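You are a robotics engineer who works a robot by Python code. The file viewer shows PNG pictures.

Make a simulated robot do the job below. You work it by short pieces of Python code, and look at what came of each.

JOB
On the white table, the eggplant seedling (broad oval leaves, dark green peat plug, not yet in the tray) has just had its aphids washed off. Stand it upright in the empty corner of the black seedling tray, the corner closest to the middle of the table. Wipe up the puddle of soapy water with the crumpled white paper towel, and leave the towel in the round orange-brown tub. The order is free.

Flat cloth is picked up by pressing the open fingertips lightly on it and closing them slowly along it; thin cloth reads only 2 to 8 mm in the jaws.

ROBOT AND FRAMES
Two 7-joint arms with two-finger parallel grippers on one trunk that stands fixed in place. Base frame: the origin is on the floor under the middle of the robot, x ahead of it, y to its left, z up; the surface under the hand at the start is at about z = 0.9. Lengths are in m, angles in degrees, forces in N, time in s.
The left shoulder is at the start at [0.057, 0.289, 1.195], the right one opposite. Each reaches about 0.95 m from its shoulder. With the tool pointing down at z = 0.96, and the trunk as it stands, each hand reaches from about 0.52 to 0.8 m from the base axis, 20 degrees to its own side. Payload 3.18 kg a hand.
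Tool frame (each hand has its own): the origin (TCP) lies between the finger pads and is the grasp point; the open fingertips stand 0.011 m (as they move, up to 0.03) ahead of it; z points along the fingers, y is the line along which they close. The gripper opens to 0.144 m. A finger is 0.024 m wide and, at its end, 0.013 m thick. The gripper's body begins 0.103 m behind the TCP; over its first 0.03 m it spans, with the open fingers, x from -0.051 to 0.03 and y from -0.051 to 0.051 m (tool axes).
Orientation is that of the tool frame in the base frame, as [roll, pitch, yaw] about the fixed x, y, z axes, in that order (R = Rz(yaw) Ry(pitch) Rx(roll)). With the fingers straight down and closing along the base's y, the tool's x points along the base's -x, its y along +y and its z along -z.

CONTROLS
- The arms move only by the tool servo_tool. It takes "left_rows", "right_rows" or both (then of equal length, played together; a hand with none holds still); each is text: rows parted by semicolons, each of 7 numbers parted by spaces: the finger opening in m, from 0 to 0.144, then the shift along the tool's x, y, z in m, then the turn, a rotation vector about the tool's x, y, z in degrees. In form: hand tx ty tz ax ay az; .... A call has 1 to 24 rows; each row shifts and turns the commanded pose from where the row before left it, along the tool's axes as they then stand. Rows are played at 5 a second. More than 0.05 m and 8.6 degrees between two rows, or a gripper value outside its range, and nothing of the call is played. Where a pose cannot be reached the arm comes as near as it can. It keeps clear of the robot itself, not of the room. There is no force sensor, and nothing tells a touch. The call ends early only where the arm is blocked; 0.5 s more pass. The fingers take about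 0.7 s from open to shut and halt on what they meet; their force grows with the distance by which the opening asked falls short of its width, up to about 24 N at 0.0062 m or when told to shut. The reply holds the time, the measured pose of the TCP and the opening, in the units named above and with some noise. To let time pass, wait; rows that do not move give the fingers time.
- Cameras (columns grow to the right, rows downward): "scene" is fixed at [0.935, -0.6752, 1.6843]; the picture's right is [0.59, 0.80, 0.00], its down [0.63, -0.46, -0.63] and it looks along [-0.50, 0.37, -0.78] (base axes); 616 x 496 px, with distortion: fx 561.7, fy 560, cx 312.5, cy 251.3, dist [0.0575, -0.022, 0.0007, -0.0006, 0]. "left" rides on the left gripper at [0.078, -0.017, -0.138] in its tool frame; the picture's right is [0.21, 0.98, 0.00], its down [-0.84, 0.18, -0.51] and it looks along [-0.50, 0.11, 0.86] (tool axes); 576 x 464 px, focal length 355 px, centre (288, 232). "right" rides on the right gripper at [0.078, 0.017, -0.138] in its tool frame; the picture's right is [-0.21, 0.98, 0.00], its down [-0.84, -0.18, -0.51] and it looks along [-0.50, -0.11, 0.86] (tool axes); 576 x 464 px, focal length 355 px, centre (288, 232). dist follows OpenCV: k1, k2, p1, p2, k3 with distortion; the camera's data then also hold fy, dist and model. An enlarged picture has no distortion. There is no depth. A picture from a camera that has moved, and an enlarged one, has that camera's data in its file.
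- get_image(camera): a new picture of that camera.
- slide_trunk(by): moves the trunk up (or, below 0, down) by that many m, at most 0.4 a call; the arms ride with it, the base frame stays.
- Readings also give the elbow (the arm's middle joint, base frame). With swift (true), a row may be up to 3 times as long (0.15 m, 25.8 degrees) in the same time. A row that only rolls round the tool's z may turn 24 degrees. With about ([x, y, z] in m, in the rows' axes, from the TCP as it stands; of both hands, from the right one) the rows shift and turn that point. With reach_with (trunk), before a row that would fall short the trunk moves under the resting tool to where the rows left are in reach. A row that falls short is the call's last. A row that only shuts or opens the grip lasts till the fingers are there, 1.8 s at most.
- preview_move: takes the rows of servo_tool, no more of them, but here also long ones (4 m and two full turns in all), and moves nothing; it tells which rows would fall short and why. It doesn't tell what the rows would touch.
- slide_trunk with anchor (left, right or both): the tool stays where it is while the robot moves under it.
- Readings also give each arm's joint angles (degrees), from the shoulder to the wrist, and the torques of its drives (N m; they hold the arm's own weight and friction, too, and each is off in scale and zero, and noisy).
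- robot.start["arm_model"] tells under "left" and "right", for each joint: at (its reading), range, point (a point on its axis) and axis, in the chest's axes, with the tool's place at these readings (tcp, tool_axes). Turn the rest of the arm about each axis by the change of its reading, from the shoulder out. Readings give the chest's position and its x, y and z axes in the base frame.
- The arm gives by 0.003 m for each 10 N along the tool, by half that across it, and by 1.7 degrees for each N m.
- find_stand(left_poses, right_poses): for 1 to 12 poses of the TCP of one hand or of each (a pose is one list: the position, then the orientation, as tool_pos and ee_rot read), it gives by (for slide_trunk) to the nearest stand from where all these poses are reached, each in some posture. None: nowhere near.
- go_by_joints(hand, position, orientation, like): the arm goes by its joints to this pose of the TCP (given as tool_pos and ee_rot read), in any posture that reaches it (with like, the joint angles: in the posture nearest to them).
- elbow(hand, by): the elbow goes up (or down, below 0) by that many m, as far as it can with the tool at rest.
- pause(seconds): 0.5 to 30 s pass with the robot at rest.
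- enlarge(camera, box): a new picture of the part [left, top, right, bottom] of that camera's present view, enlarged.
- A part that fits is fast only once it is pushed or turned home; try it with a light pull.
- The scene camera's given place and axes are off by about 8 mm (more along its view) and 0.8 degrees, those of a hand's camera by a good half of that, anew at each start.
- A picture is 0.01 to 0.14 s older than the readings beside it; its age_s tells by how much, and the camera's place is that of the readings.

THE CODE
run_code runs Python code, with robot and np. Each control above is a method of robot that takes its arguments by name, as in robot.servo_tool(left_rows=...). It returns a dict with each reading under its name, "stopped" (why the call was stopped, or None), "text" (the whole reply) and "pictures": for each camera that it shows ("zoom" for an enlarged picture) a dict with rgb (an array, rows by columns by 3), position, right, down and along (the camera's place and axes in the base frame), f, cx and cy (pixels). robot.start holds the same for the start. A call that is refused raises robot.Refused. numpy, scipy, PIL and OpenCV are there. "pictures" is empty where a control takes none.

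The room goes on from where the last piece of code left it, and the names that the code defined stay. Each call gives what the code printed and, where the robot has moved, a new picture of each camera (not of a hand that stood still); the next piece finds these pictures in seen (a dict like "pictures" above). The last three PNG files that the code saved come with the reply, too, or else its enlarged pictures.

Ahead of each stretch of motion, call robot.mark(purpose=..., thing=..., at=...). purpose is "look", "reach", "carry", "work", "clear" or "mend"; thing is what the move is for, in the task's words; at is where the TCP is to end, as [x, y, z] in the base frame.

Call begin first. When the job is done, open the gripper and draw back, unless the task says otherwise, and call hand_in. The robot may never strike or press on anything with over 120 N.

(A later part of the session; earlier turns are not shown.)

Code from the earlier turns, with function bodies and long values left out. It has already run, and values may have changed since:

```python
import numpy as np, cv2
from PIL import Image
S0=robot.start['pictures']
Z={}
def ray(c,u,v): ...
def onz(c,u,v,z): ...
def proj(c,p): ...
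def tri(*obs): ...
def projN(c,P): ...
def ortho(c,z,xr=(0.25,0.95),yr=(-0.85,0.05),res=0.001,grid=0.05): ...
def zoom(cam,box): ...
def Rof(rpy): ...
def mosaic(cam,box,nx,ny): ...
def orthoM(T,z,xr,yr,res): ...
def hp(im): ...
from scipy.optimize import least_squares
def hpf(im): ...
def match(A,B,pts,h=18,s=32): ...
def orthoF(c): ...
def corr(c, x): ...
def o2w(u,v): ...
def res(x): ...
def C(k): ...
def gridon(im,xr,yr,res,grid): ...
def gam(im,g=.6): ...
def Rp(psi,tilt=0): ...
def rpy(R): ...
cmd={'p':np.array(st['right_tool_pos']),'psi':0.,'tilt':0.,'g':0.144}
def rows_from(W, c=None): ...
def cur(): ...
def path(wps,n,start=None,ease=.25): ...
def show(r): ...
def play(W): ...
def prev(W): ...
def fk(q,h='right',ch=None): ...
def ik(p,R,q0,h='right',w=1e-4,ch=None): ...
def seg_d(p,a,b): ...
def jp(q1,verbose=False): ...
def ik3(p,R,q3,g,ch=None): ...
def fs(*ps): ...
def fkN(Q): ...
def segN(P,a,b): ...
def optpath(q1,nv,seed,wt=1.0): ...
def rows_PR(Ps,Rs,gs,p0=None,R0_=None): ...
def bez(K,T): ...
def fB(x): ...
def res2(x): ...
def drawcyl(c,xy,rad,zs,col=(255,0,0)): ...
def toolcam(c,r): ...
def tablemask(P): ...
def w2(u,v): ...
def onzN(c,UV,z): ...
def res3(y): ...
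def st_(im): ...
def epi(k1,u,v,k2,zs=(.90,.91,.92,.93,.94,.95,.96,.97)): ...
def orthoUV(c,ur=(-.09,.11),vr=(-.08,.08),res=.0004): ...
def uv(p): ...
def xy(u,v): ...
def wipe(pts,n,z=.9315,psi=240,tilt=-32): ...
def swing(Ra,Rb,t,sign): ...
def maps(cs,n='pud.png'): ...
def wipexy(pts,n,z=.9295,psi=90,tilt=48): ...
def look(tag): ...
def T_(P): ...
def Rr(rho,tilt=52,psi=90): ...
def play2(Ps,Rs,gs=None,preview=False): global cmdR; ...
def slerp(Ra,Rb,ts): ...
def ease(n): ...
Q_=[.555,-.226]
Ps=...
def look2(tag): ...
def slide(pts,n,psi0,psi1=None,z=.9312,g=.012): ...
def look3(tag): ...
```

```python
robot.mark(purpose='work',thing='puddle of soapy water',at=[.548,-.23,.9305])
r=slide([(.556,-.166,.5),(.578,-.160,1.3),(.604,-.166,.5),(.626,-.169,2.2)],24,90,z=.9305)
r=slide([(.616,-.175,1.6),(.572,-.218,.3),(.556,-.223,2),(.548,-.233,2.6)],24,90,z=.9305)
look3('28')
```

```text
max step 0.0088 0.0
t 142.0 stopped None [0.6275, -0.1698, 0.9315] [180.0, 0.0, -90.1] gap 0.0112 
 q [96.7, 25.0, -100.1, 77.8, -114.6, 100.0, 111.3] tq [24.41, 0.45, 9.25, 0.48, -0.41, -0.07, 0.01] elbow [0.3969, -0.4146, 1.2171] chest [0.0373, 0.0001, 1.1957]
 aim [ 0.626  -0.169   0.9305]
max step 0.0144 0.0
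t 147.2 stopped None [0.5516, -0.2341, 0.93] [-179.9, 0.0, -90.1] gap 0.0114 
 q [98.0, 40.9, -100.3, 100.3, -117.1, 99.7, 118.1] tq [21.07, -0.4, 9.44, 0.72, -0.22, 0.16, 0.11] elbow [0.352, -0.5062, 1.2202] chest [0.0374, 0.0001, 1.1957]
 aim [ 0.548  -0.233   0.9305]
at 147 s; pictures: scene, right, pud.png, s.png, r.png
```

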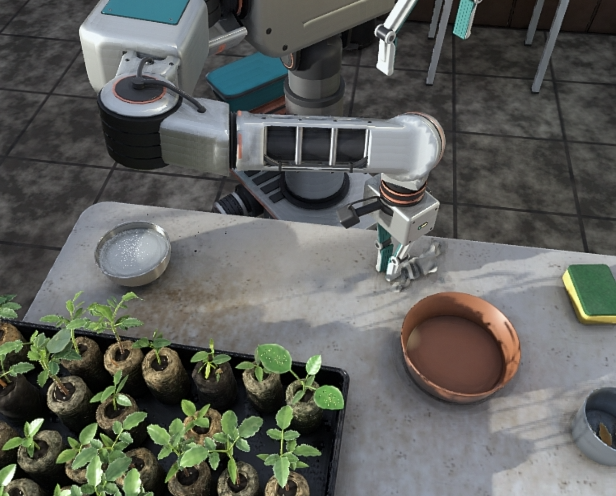

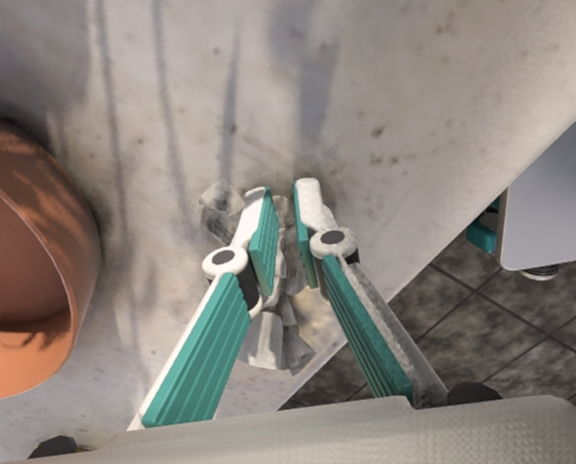

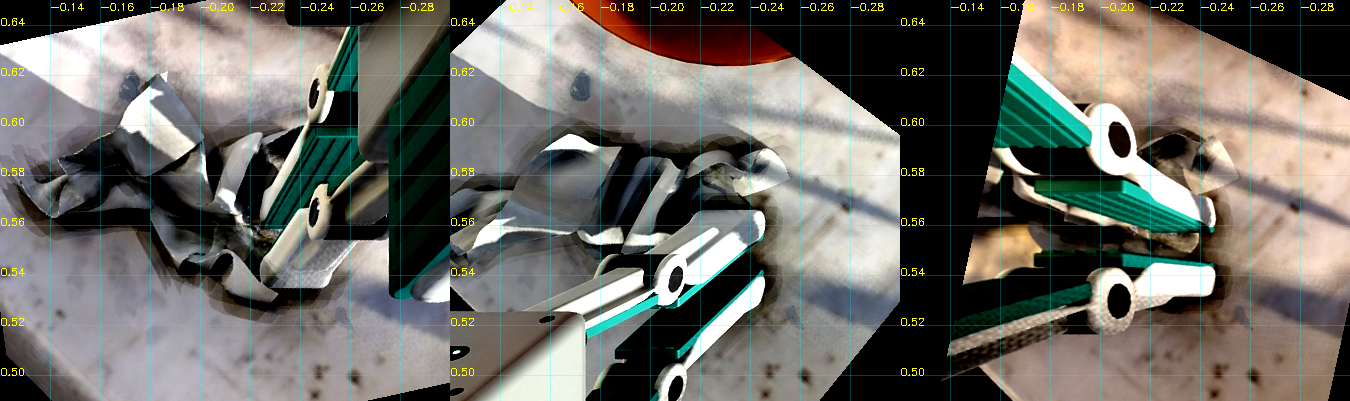

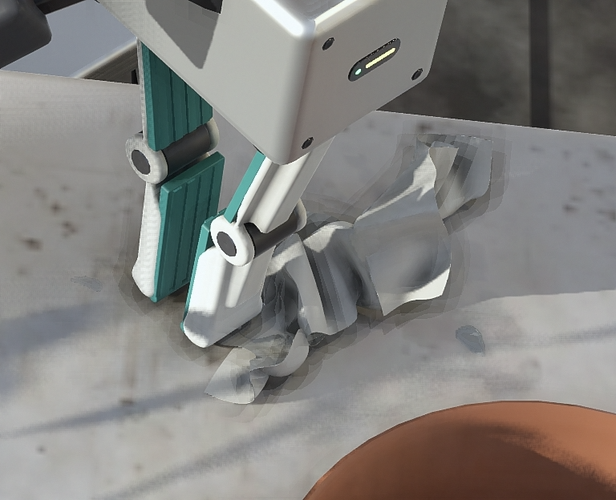

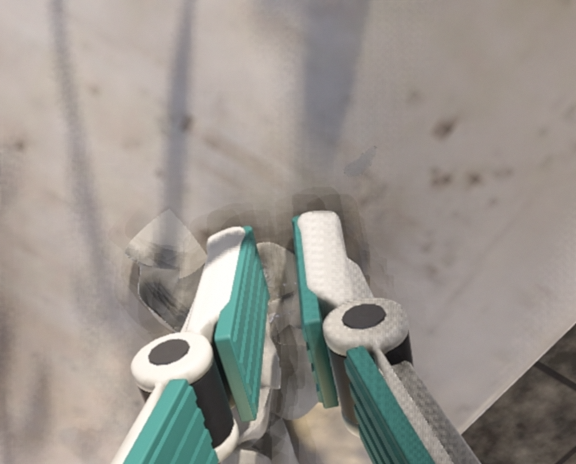

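```python
Q_=[.565,-.206]
Ps=[[.549,-.234,.938],[.550,-.233,.953],[.554,-.227,.967],[.561,-.214,.972],[*Q_,.966],[*Q_,.953],[*Q_,.942],[*Q_,.935],[*Q_,.932],[*Q_,.932],[*Q_,.9325]]
gs=[.012,.024,.036,.036,.036,.036,.036,.036,.036,.018,0]
robot.mark(purpose='reach',thing='crumpled white paper towel',at=[*Q_,.932])
r=play2(Ps,[Rp(90,0)]*len(Ps),gs)
look2('29')
```

```text
max step 0.0157 0.0
t 159.4 stopped None [0.5669, -0.2075, 0.9332] [-179.9, 0.0, -90.1] gap 0.0028 
 q [97.5, 36.0, -99.5, 95.5, -116.9, 100.3, 118.0] tq [21.62, -0.51, 10.28, 0.91, -0.21, 0.07, 0.09] elbow [0.3683, -0.4764, 1.2206] chest [0.0374, 0.0001, 1.1957]
 aim [ 0.565  -0.206   0.9325]
at 159 s; pictures: scene, right, 249_zoom.png, 250_zoom.png, 251_zoom.png
```

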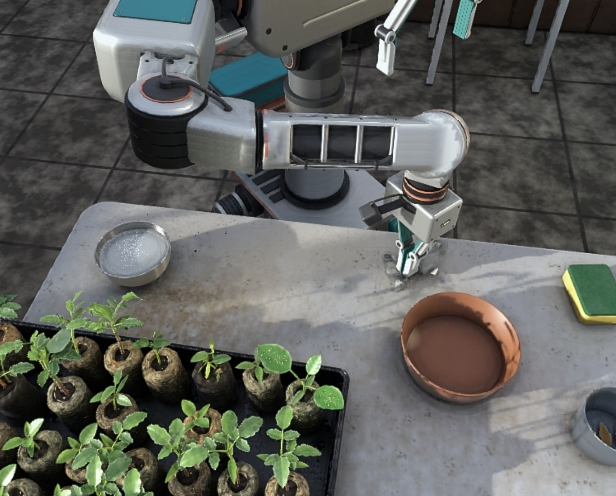

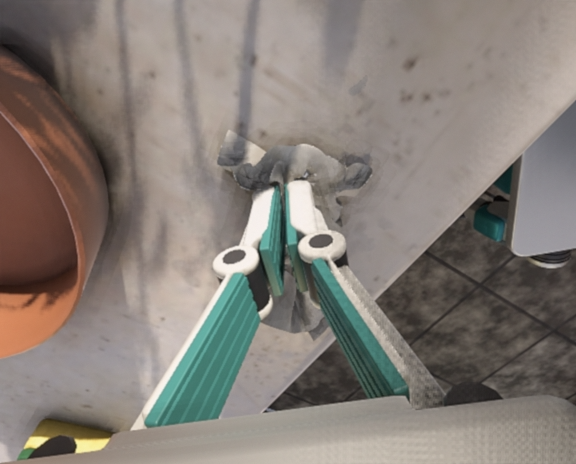

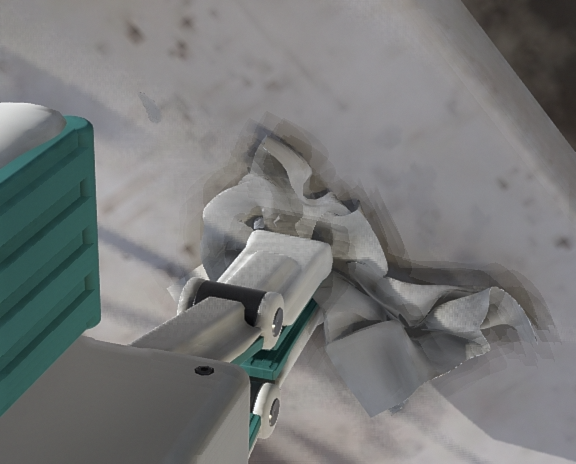

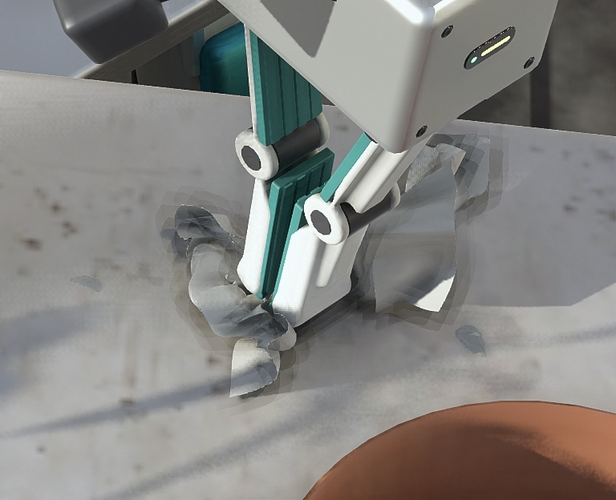

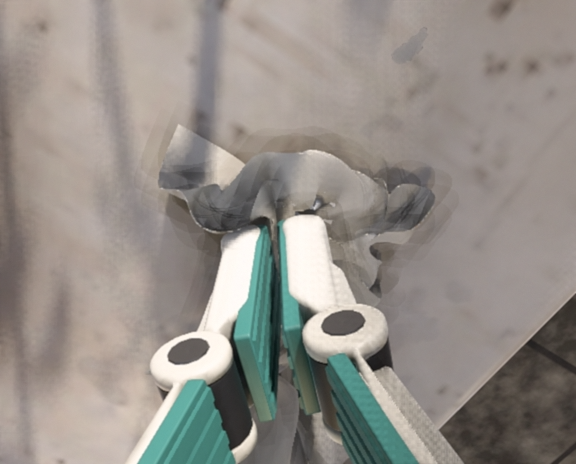

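```python
robot.mark(purpose='work',thing='puddle of soapy water',at=[.62,-.153,.931])
r=slide([(.598,-.183,.5),(.614,-.171,1.3),(.620,-.153,2)],22,90,z=.931,g=0)
Z['l30']=zoom('left',[90,130,230,250]);Z['s30']=zoom('scene',[350,215,470,310]);Z['r30']=zoom('right',[180,20,500,280])
maps([C('l30'),C('s30'),C('r30')]);Image.fromarray(Z['s30']['rgb']).save('s.png');Image.fromarray(Z['r30']['rgb']).save('r.png')
```

```text
max step 0.0078 0.0
t 164.3 stopped None [0.6237, -0.1542, 0.9322] [-179.9, 0.0, -90.1] gap 0.0028 
 q [96.4, 23.8, -99.2, 78.5, -115.5, 100.7, 113.0] tq [24.3, -0.33, 9.81, -0.06, -0.16, 0.01, 0.04] elbow [0.401, -0.4055, 1.218] chest [0.0374, 0.0001, 1.1957]
 aim [ 0.62  -0.153  0.931]
at 164 s; pictures: scene, right, pud.png, s.png, r.png
```

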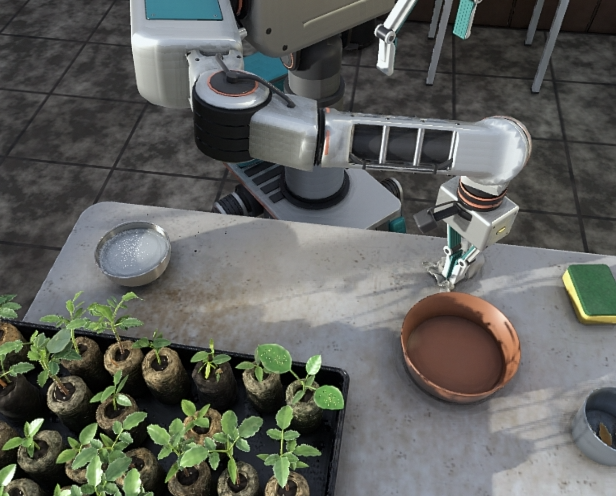

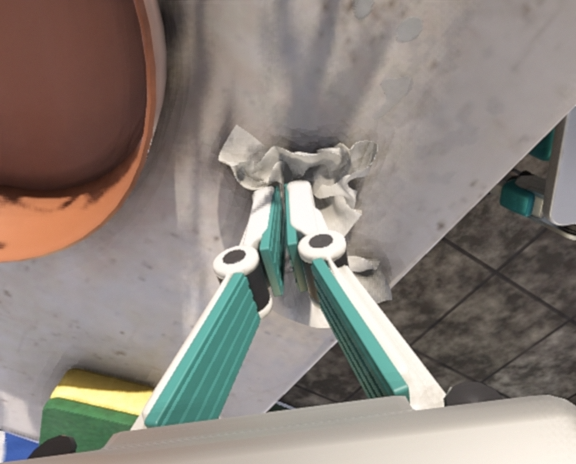

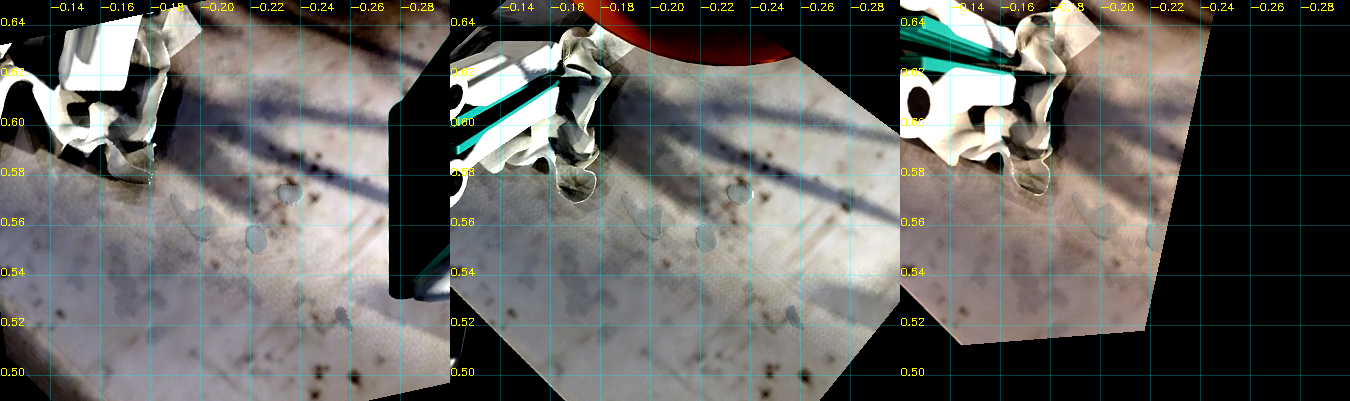

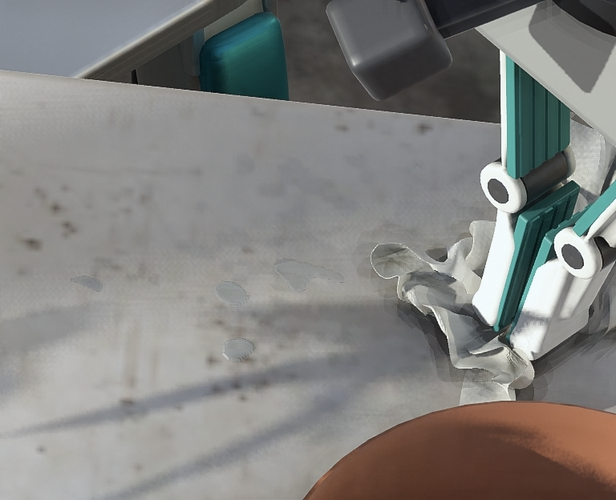

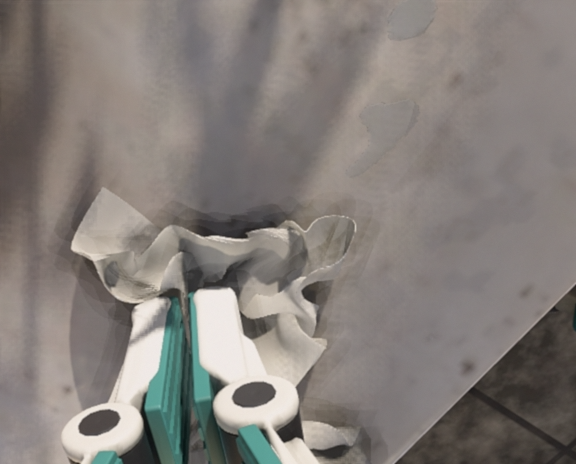

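```python
robot.mark(purpose='work',thing='puddle of soapy water',at=[.592,-.238,.931])
r=slide([(.582,-.176,.22),(.567,-.192,1),(.560,-.212,1.3)],24,90,z=.931,g=0)
r=slide([(.561,-.223,1.3),(.574,-.232,1),(.592,-.238,.9)],24,90,z=.931,g=0)
Z['l31']=zoom('left',[90,130,230,250]);Z['s31']=zoom('scene',[350,215,470,310]);Z['r31']=zoom('right',[150,80,470,380])
```

```text
max step 0.0112 0.0
t 169.4 stopped None [0.5632, -0.2125, 0.9312] [-179.9, 0.0, -90.1] gap 0.0028 
 q [98.3, 37.0, -100.6, 96.9, -116.2, 99.4, 118.7] tq [22.07, -0.26, 9.79, 0.83, -0.05, 0.06, 0.11] elbow [0.3686, -0.4841, 1.2221] chest [0.0376, 0.0009, 1.1941]
 aim [ 0.56  -0.212  0.931]
max step 0.0022 0.0
t 174.6 stopped None [0.5942, -0.239, 0.9318] [180.0, 0.0, -90.0] gap 0.0028 
 q [98.4, 37.0, -101.3, 89.9, -115.2, 99.4, 111.6] tq [22.36, -1.5, 9.5, 0.4, -0.18, 0.0, 0.02] elbow [0.3686, -0.4841, 1.2221] chest [0.0376, 0.0009, 1.1941]
 aim [ 0.592 -0.238  0.931]
at 175 s; pictures: scene, right, 260_zoom.png, 261_zoom.png, 262_zoom.png
```

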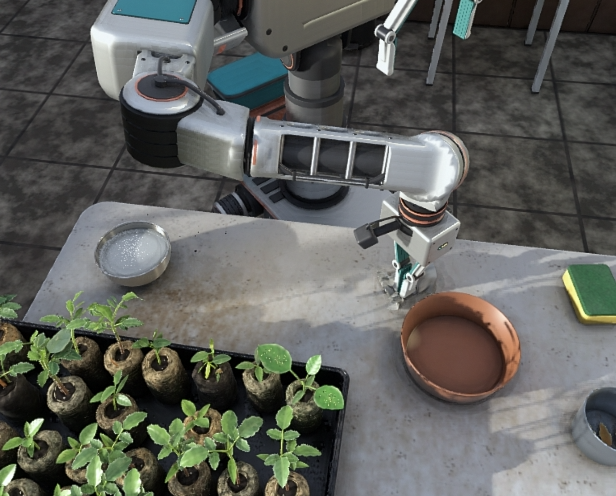

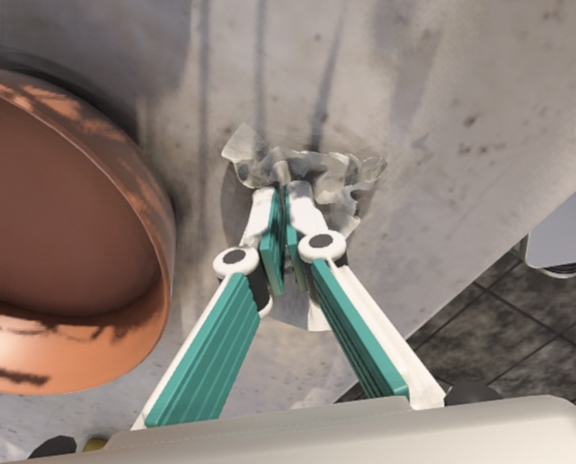

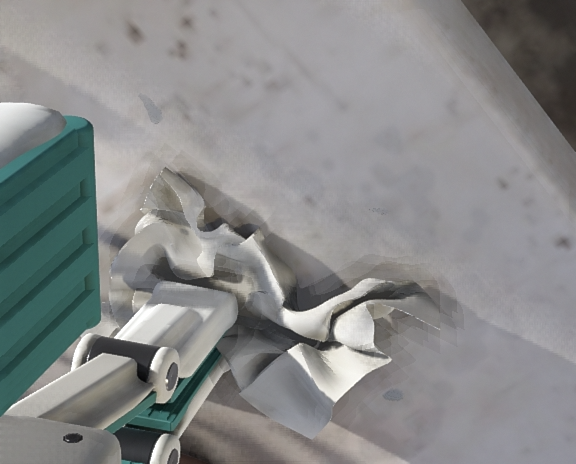

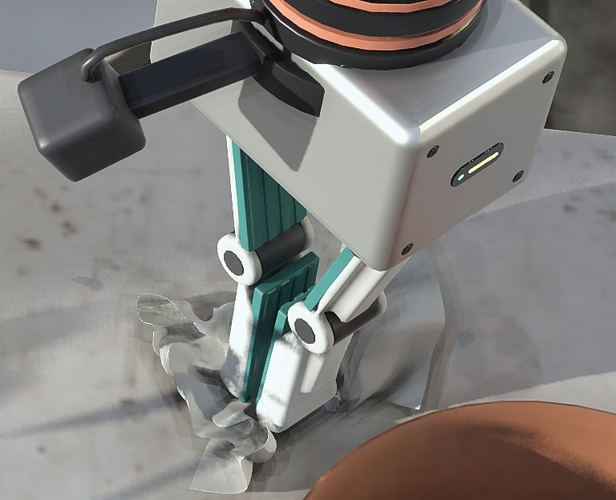

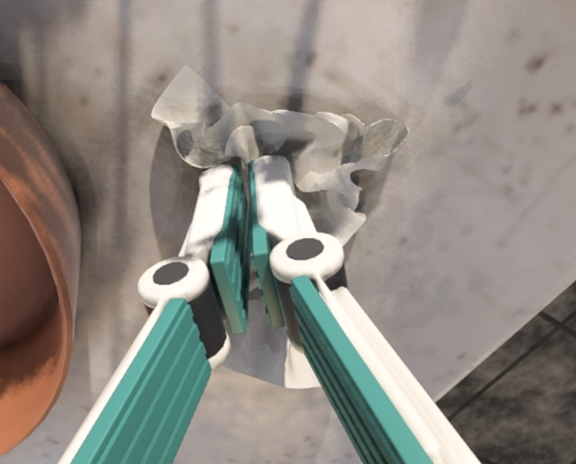

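```python
Z['s3c']=Z['s3']
rim=[onz(C('s3'),u,v,.95) for u,v in ((305,172),(502,330),(365,455),(174,290),(440,218),(215,205),(470,410),(240,405))]
rim=np.array(rim)[:,:2];fit=least_squares(lambda a:np.linalg.norm(rim-a[:2],axis=1)-a[2],[.72,-.26,.08]).x;print('tub',fit)
TUB=fit[:2];PT_=np.array([TUB[0]+.006,TUB[1]-.016,1.02])
cmd.update(psi=90.,tilt=0.,g=0.)
W=path([[.592,-.238,.975,90,0,0],[.615,-.245,1.025,90,0,0],[.68,-.265,1.04,90,0,0],[*PT_,90,0,0]],14)
robot.mark(purpose='carry',thing='crumpled white paper towel',at=[float(PT_[0]),float(PT_[1]),.95])
r=play2(list(W[:,:3]),[Rr(-6*t,0) for t in ease(14)],preview=True)
Z['l32']=zoom('left',[90,130,230,250]);Z['s32']=zoom('scene',[350,215,470,310])
maps([C('l32'),C('s32')]);Image.fromarray(Z['s32']['rgb']).save('s.png');Image.fromarray(zoom('scene',[385,270,540,410])['rgb']).save('t.png')
```

```text
tub [ 0.7268 -0.2585  0.0833]
max step 0.0231 0.64
every row is in reach
t 178.0 stopped None [0.7346, -0.2753, 1.021] [-174.1, 0.0, -89.9] gap 0.0028 
 q [103.7, 23.1, -102.1, 51.6, -112.1, 103.5, 85.2] tq [27.59, -0.79, 7.0, -0.61, -0.34, -0.08, 0.11] elbow [0.3993, -0.4033, 1.2595] chest [0.0376, 0.0009, 1.1941]
 aim [ 0.7328 -0.2745  1.02  ]
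at 178 s; pictures: scene, right, pud.png, s.png, t.png
```

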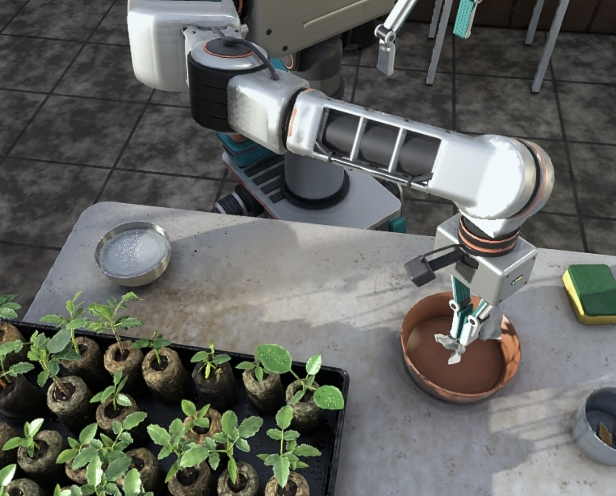

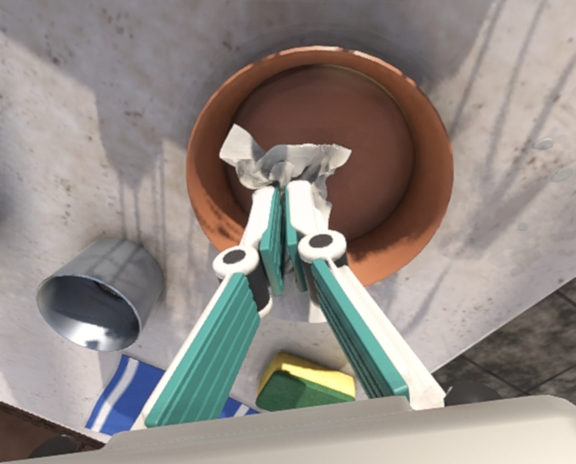

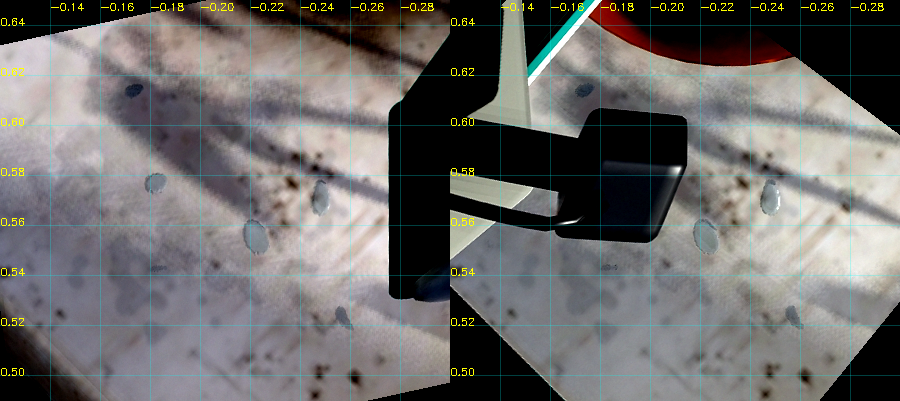

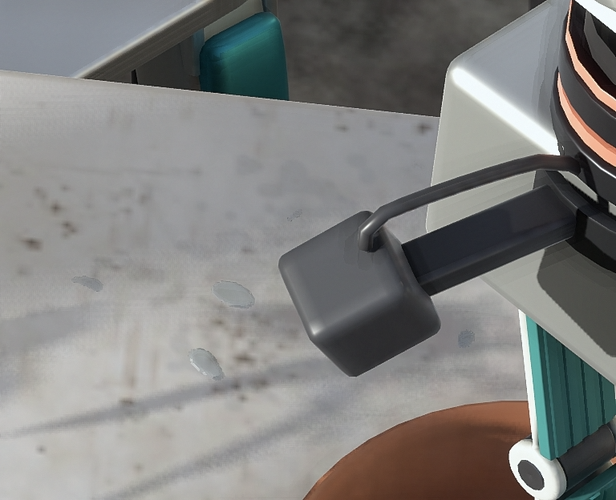

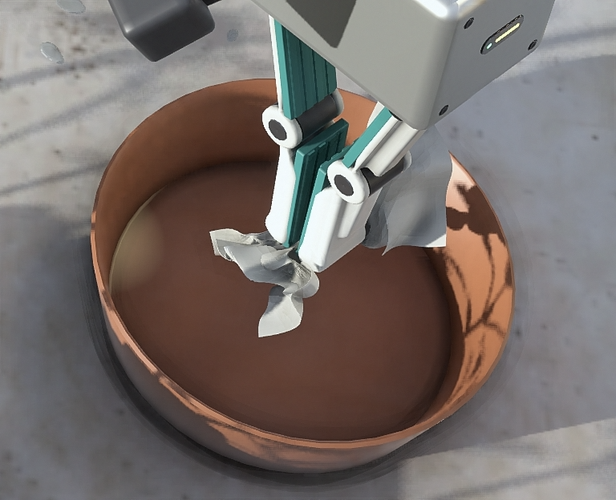

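```python
r32=r
Z['rB']=zoom('right',[205,110,375,240]);Z['lB']=zoom('left',[115,150,205,228]);Z['lC']=zoom('left',[20,250,130,350])
```

```text
at 178 s; pictures: 270_zoom.png, 271_zoom.png, 272_zoom.png
```

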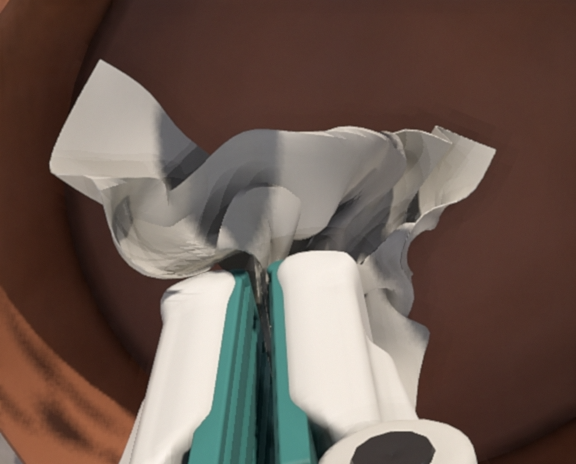

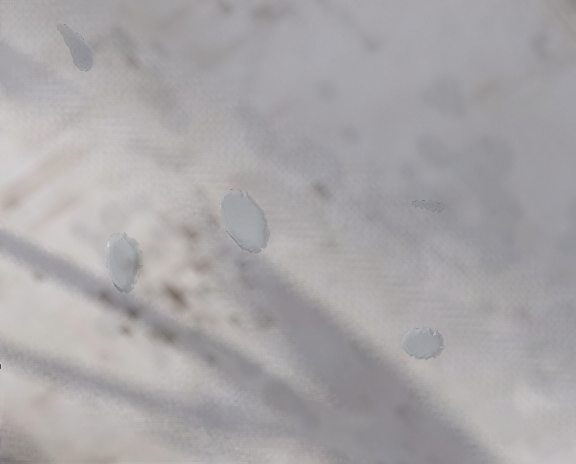

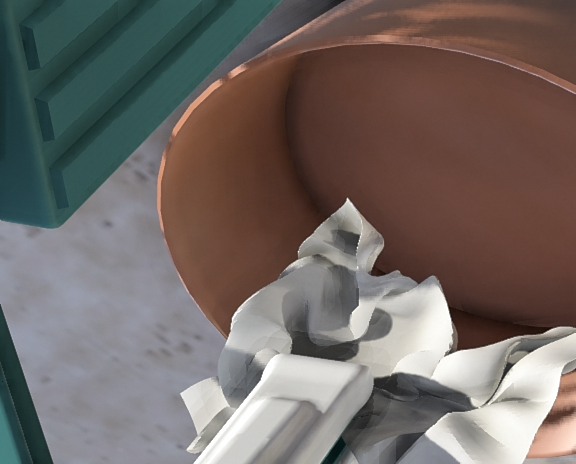

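```python
p0=cmd['p'].copy();p1=np.array([.730,-.276,.946]);R_=Rr(-6,0)
robot.mark(purpose='carry',thing='crumpled white paper towel',at=[float(a) for a in p1])
r=play2([p0+(p1-p0)*t for t in ease(7)],[R_]*7,[0]*7)
robot.mark(purpose='clear',thing='crumpled white paper towel',at=[.60,-.33,1.13])
W=path([[.730,-.276,1.0,90,0,0],[.705,-.286,1.07,90,0,0],[.60,-.33,1.13,90,0,0]],13,start=np.r_[p1,90,0,0])
r=play2([p1]+list(W[:,:3]),[R_]+[Rr(-6*(1-t),0) for t in ease(13)],[.05]*14,preview=True)
Z['sT']=zoom('scene',[385,270,540,410]);Z['sS']=zoom('scene',[220,320,400,480]);Z['lT']=zoom('left',[35,140,235,360])
```

```text
max step 0.0158 0.0
t 180.0 stopped None [0.7348, -0.2762, 0.9474] [-174.0, -0.3, -90.1] gap 0.0028 
 q [97.1, 24.6, -101.1, 54.6, -113.3, 96.3, 90.5] tq [26.57, 0.02, 7.47, 0.36, -0.28, -0.15, 0.07] elbow [0.4007, -0.4108, 1.2158] chest [0.0376, 0.0009, 1.1941]
 aim [ 0.73  -0.276  0.946]
max step 0.0269 0.69
every row is in reach
t 183.8 stopped None [0.6038, -0.3316, 1.1307] [180.0, 0.0, -90.0] gap 0.0495 
 q [120.5, 41.1, -105.6, 79.2, -111.1, 120.6, 85.2] tq [21.21, -4.86, 8.42, -1.97, -0.07, 0.2, 0.03] elbow [0.3177, -0.5039, 1.3258] chest [0.0376, 0.0009, 1.1941]
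 aim [ 0.6  -0.33  1.13]
at 184 s; pictures: scene, right, 276_zoom.png, 277_zoom.png, 278_zoom.png
```

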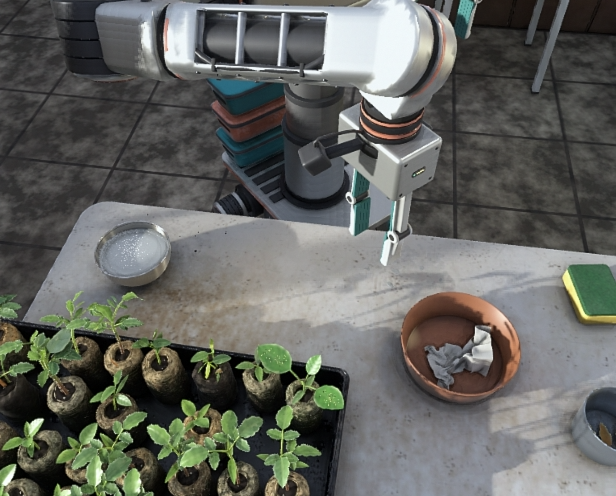

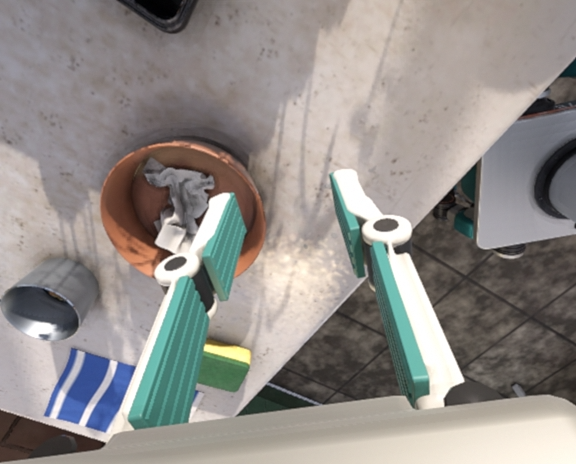

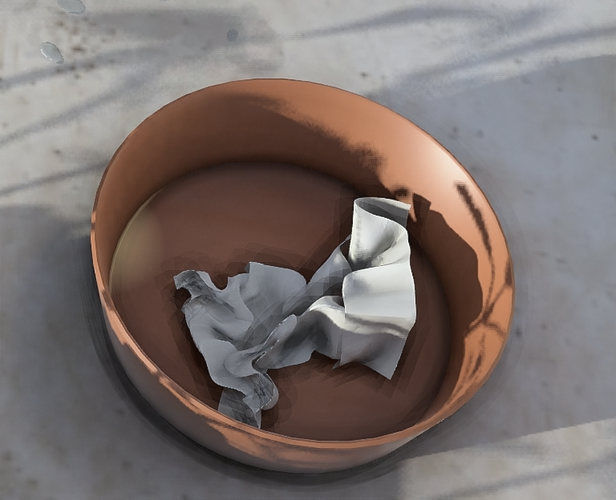

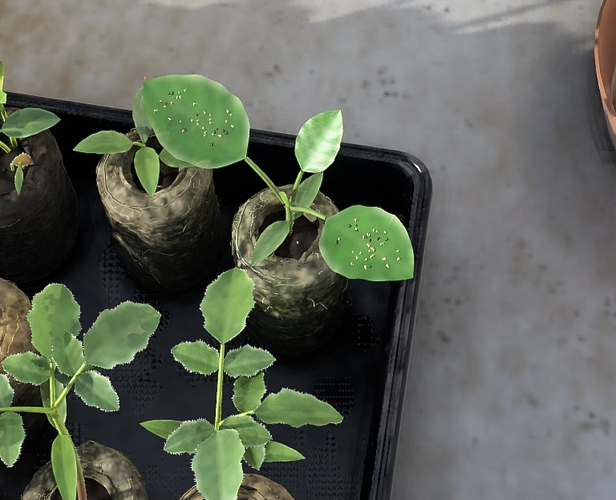

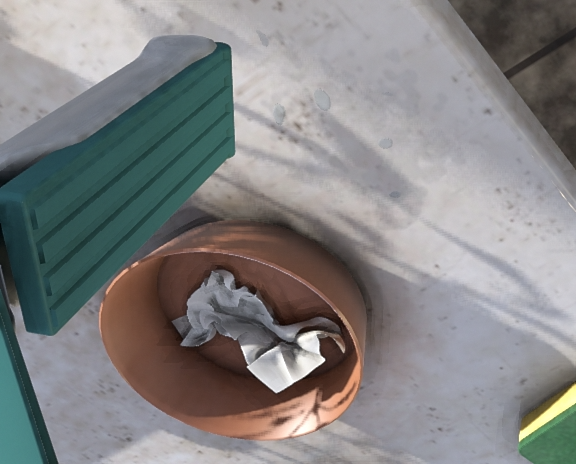

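```python
now=robot.get_image(camera='scene')['pictures']['scene']['rgb'];a0=S0['scene']['rgb']
g0,g1=[cv2.cvtColor(i,cv2.COLOR_RGB2GRAY) for i in (a0,now)]
for nm,(l,t,rr_,b) in {'bowl':(92,218,175,290),'tub':(400,370,520,405),'sponge':(560,260,608,325),'cup':(570,385,608,465),'tray left':(8,300,235,488)}.items():
    m_=cv2.matchTemplate(g1[t-6:b+6,l-6:rr_+6],g0[t:b,l:rr_],cv2.TM_CCOEFF_NORMED);_,q_,_,lc=cv2.minMaxLoc(m_);print(nm,round(q_,2),(lc[0]-6,lc[1]-6))
print('node',onz(C('sS'),290,208,1.0095))
Image.fromarray(np.hstack([a0,now])).save('cmp.png')
```

```text
bowl 0.99 (0, 0)
tub 0.86 (0, 0)
sponge 1.0 (0, 0)
cup 1.0 (0, 0)
tray left 1.0 (0, 0)
node [ 0.6736 -0.4981  1.0095]
at 184 s; pictures: cmp.png
```

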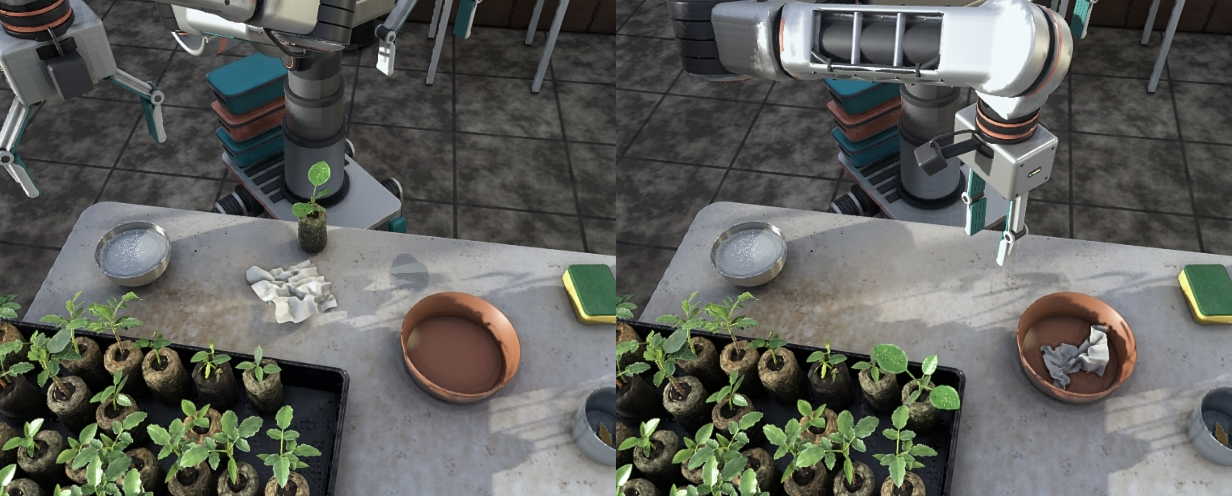

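Request:
hand_in()

```text
Handed in.
```

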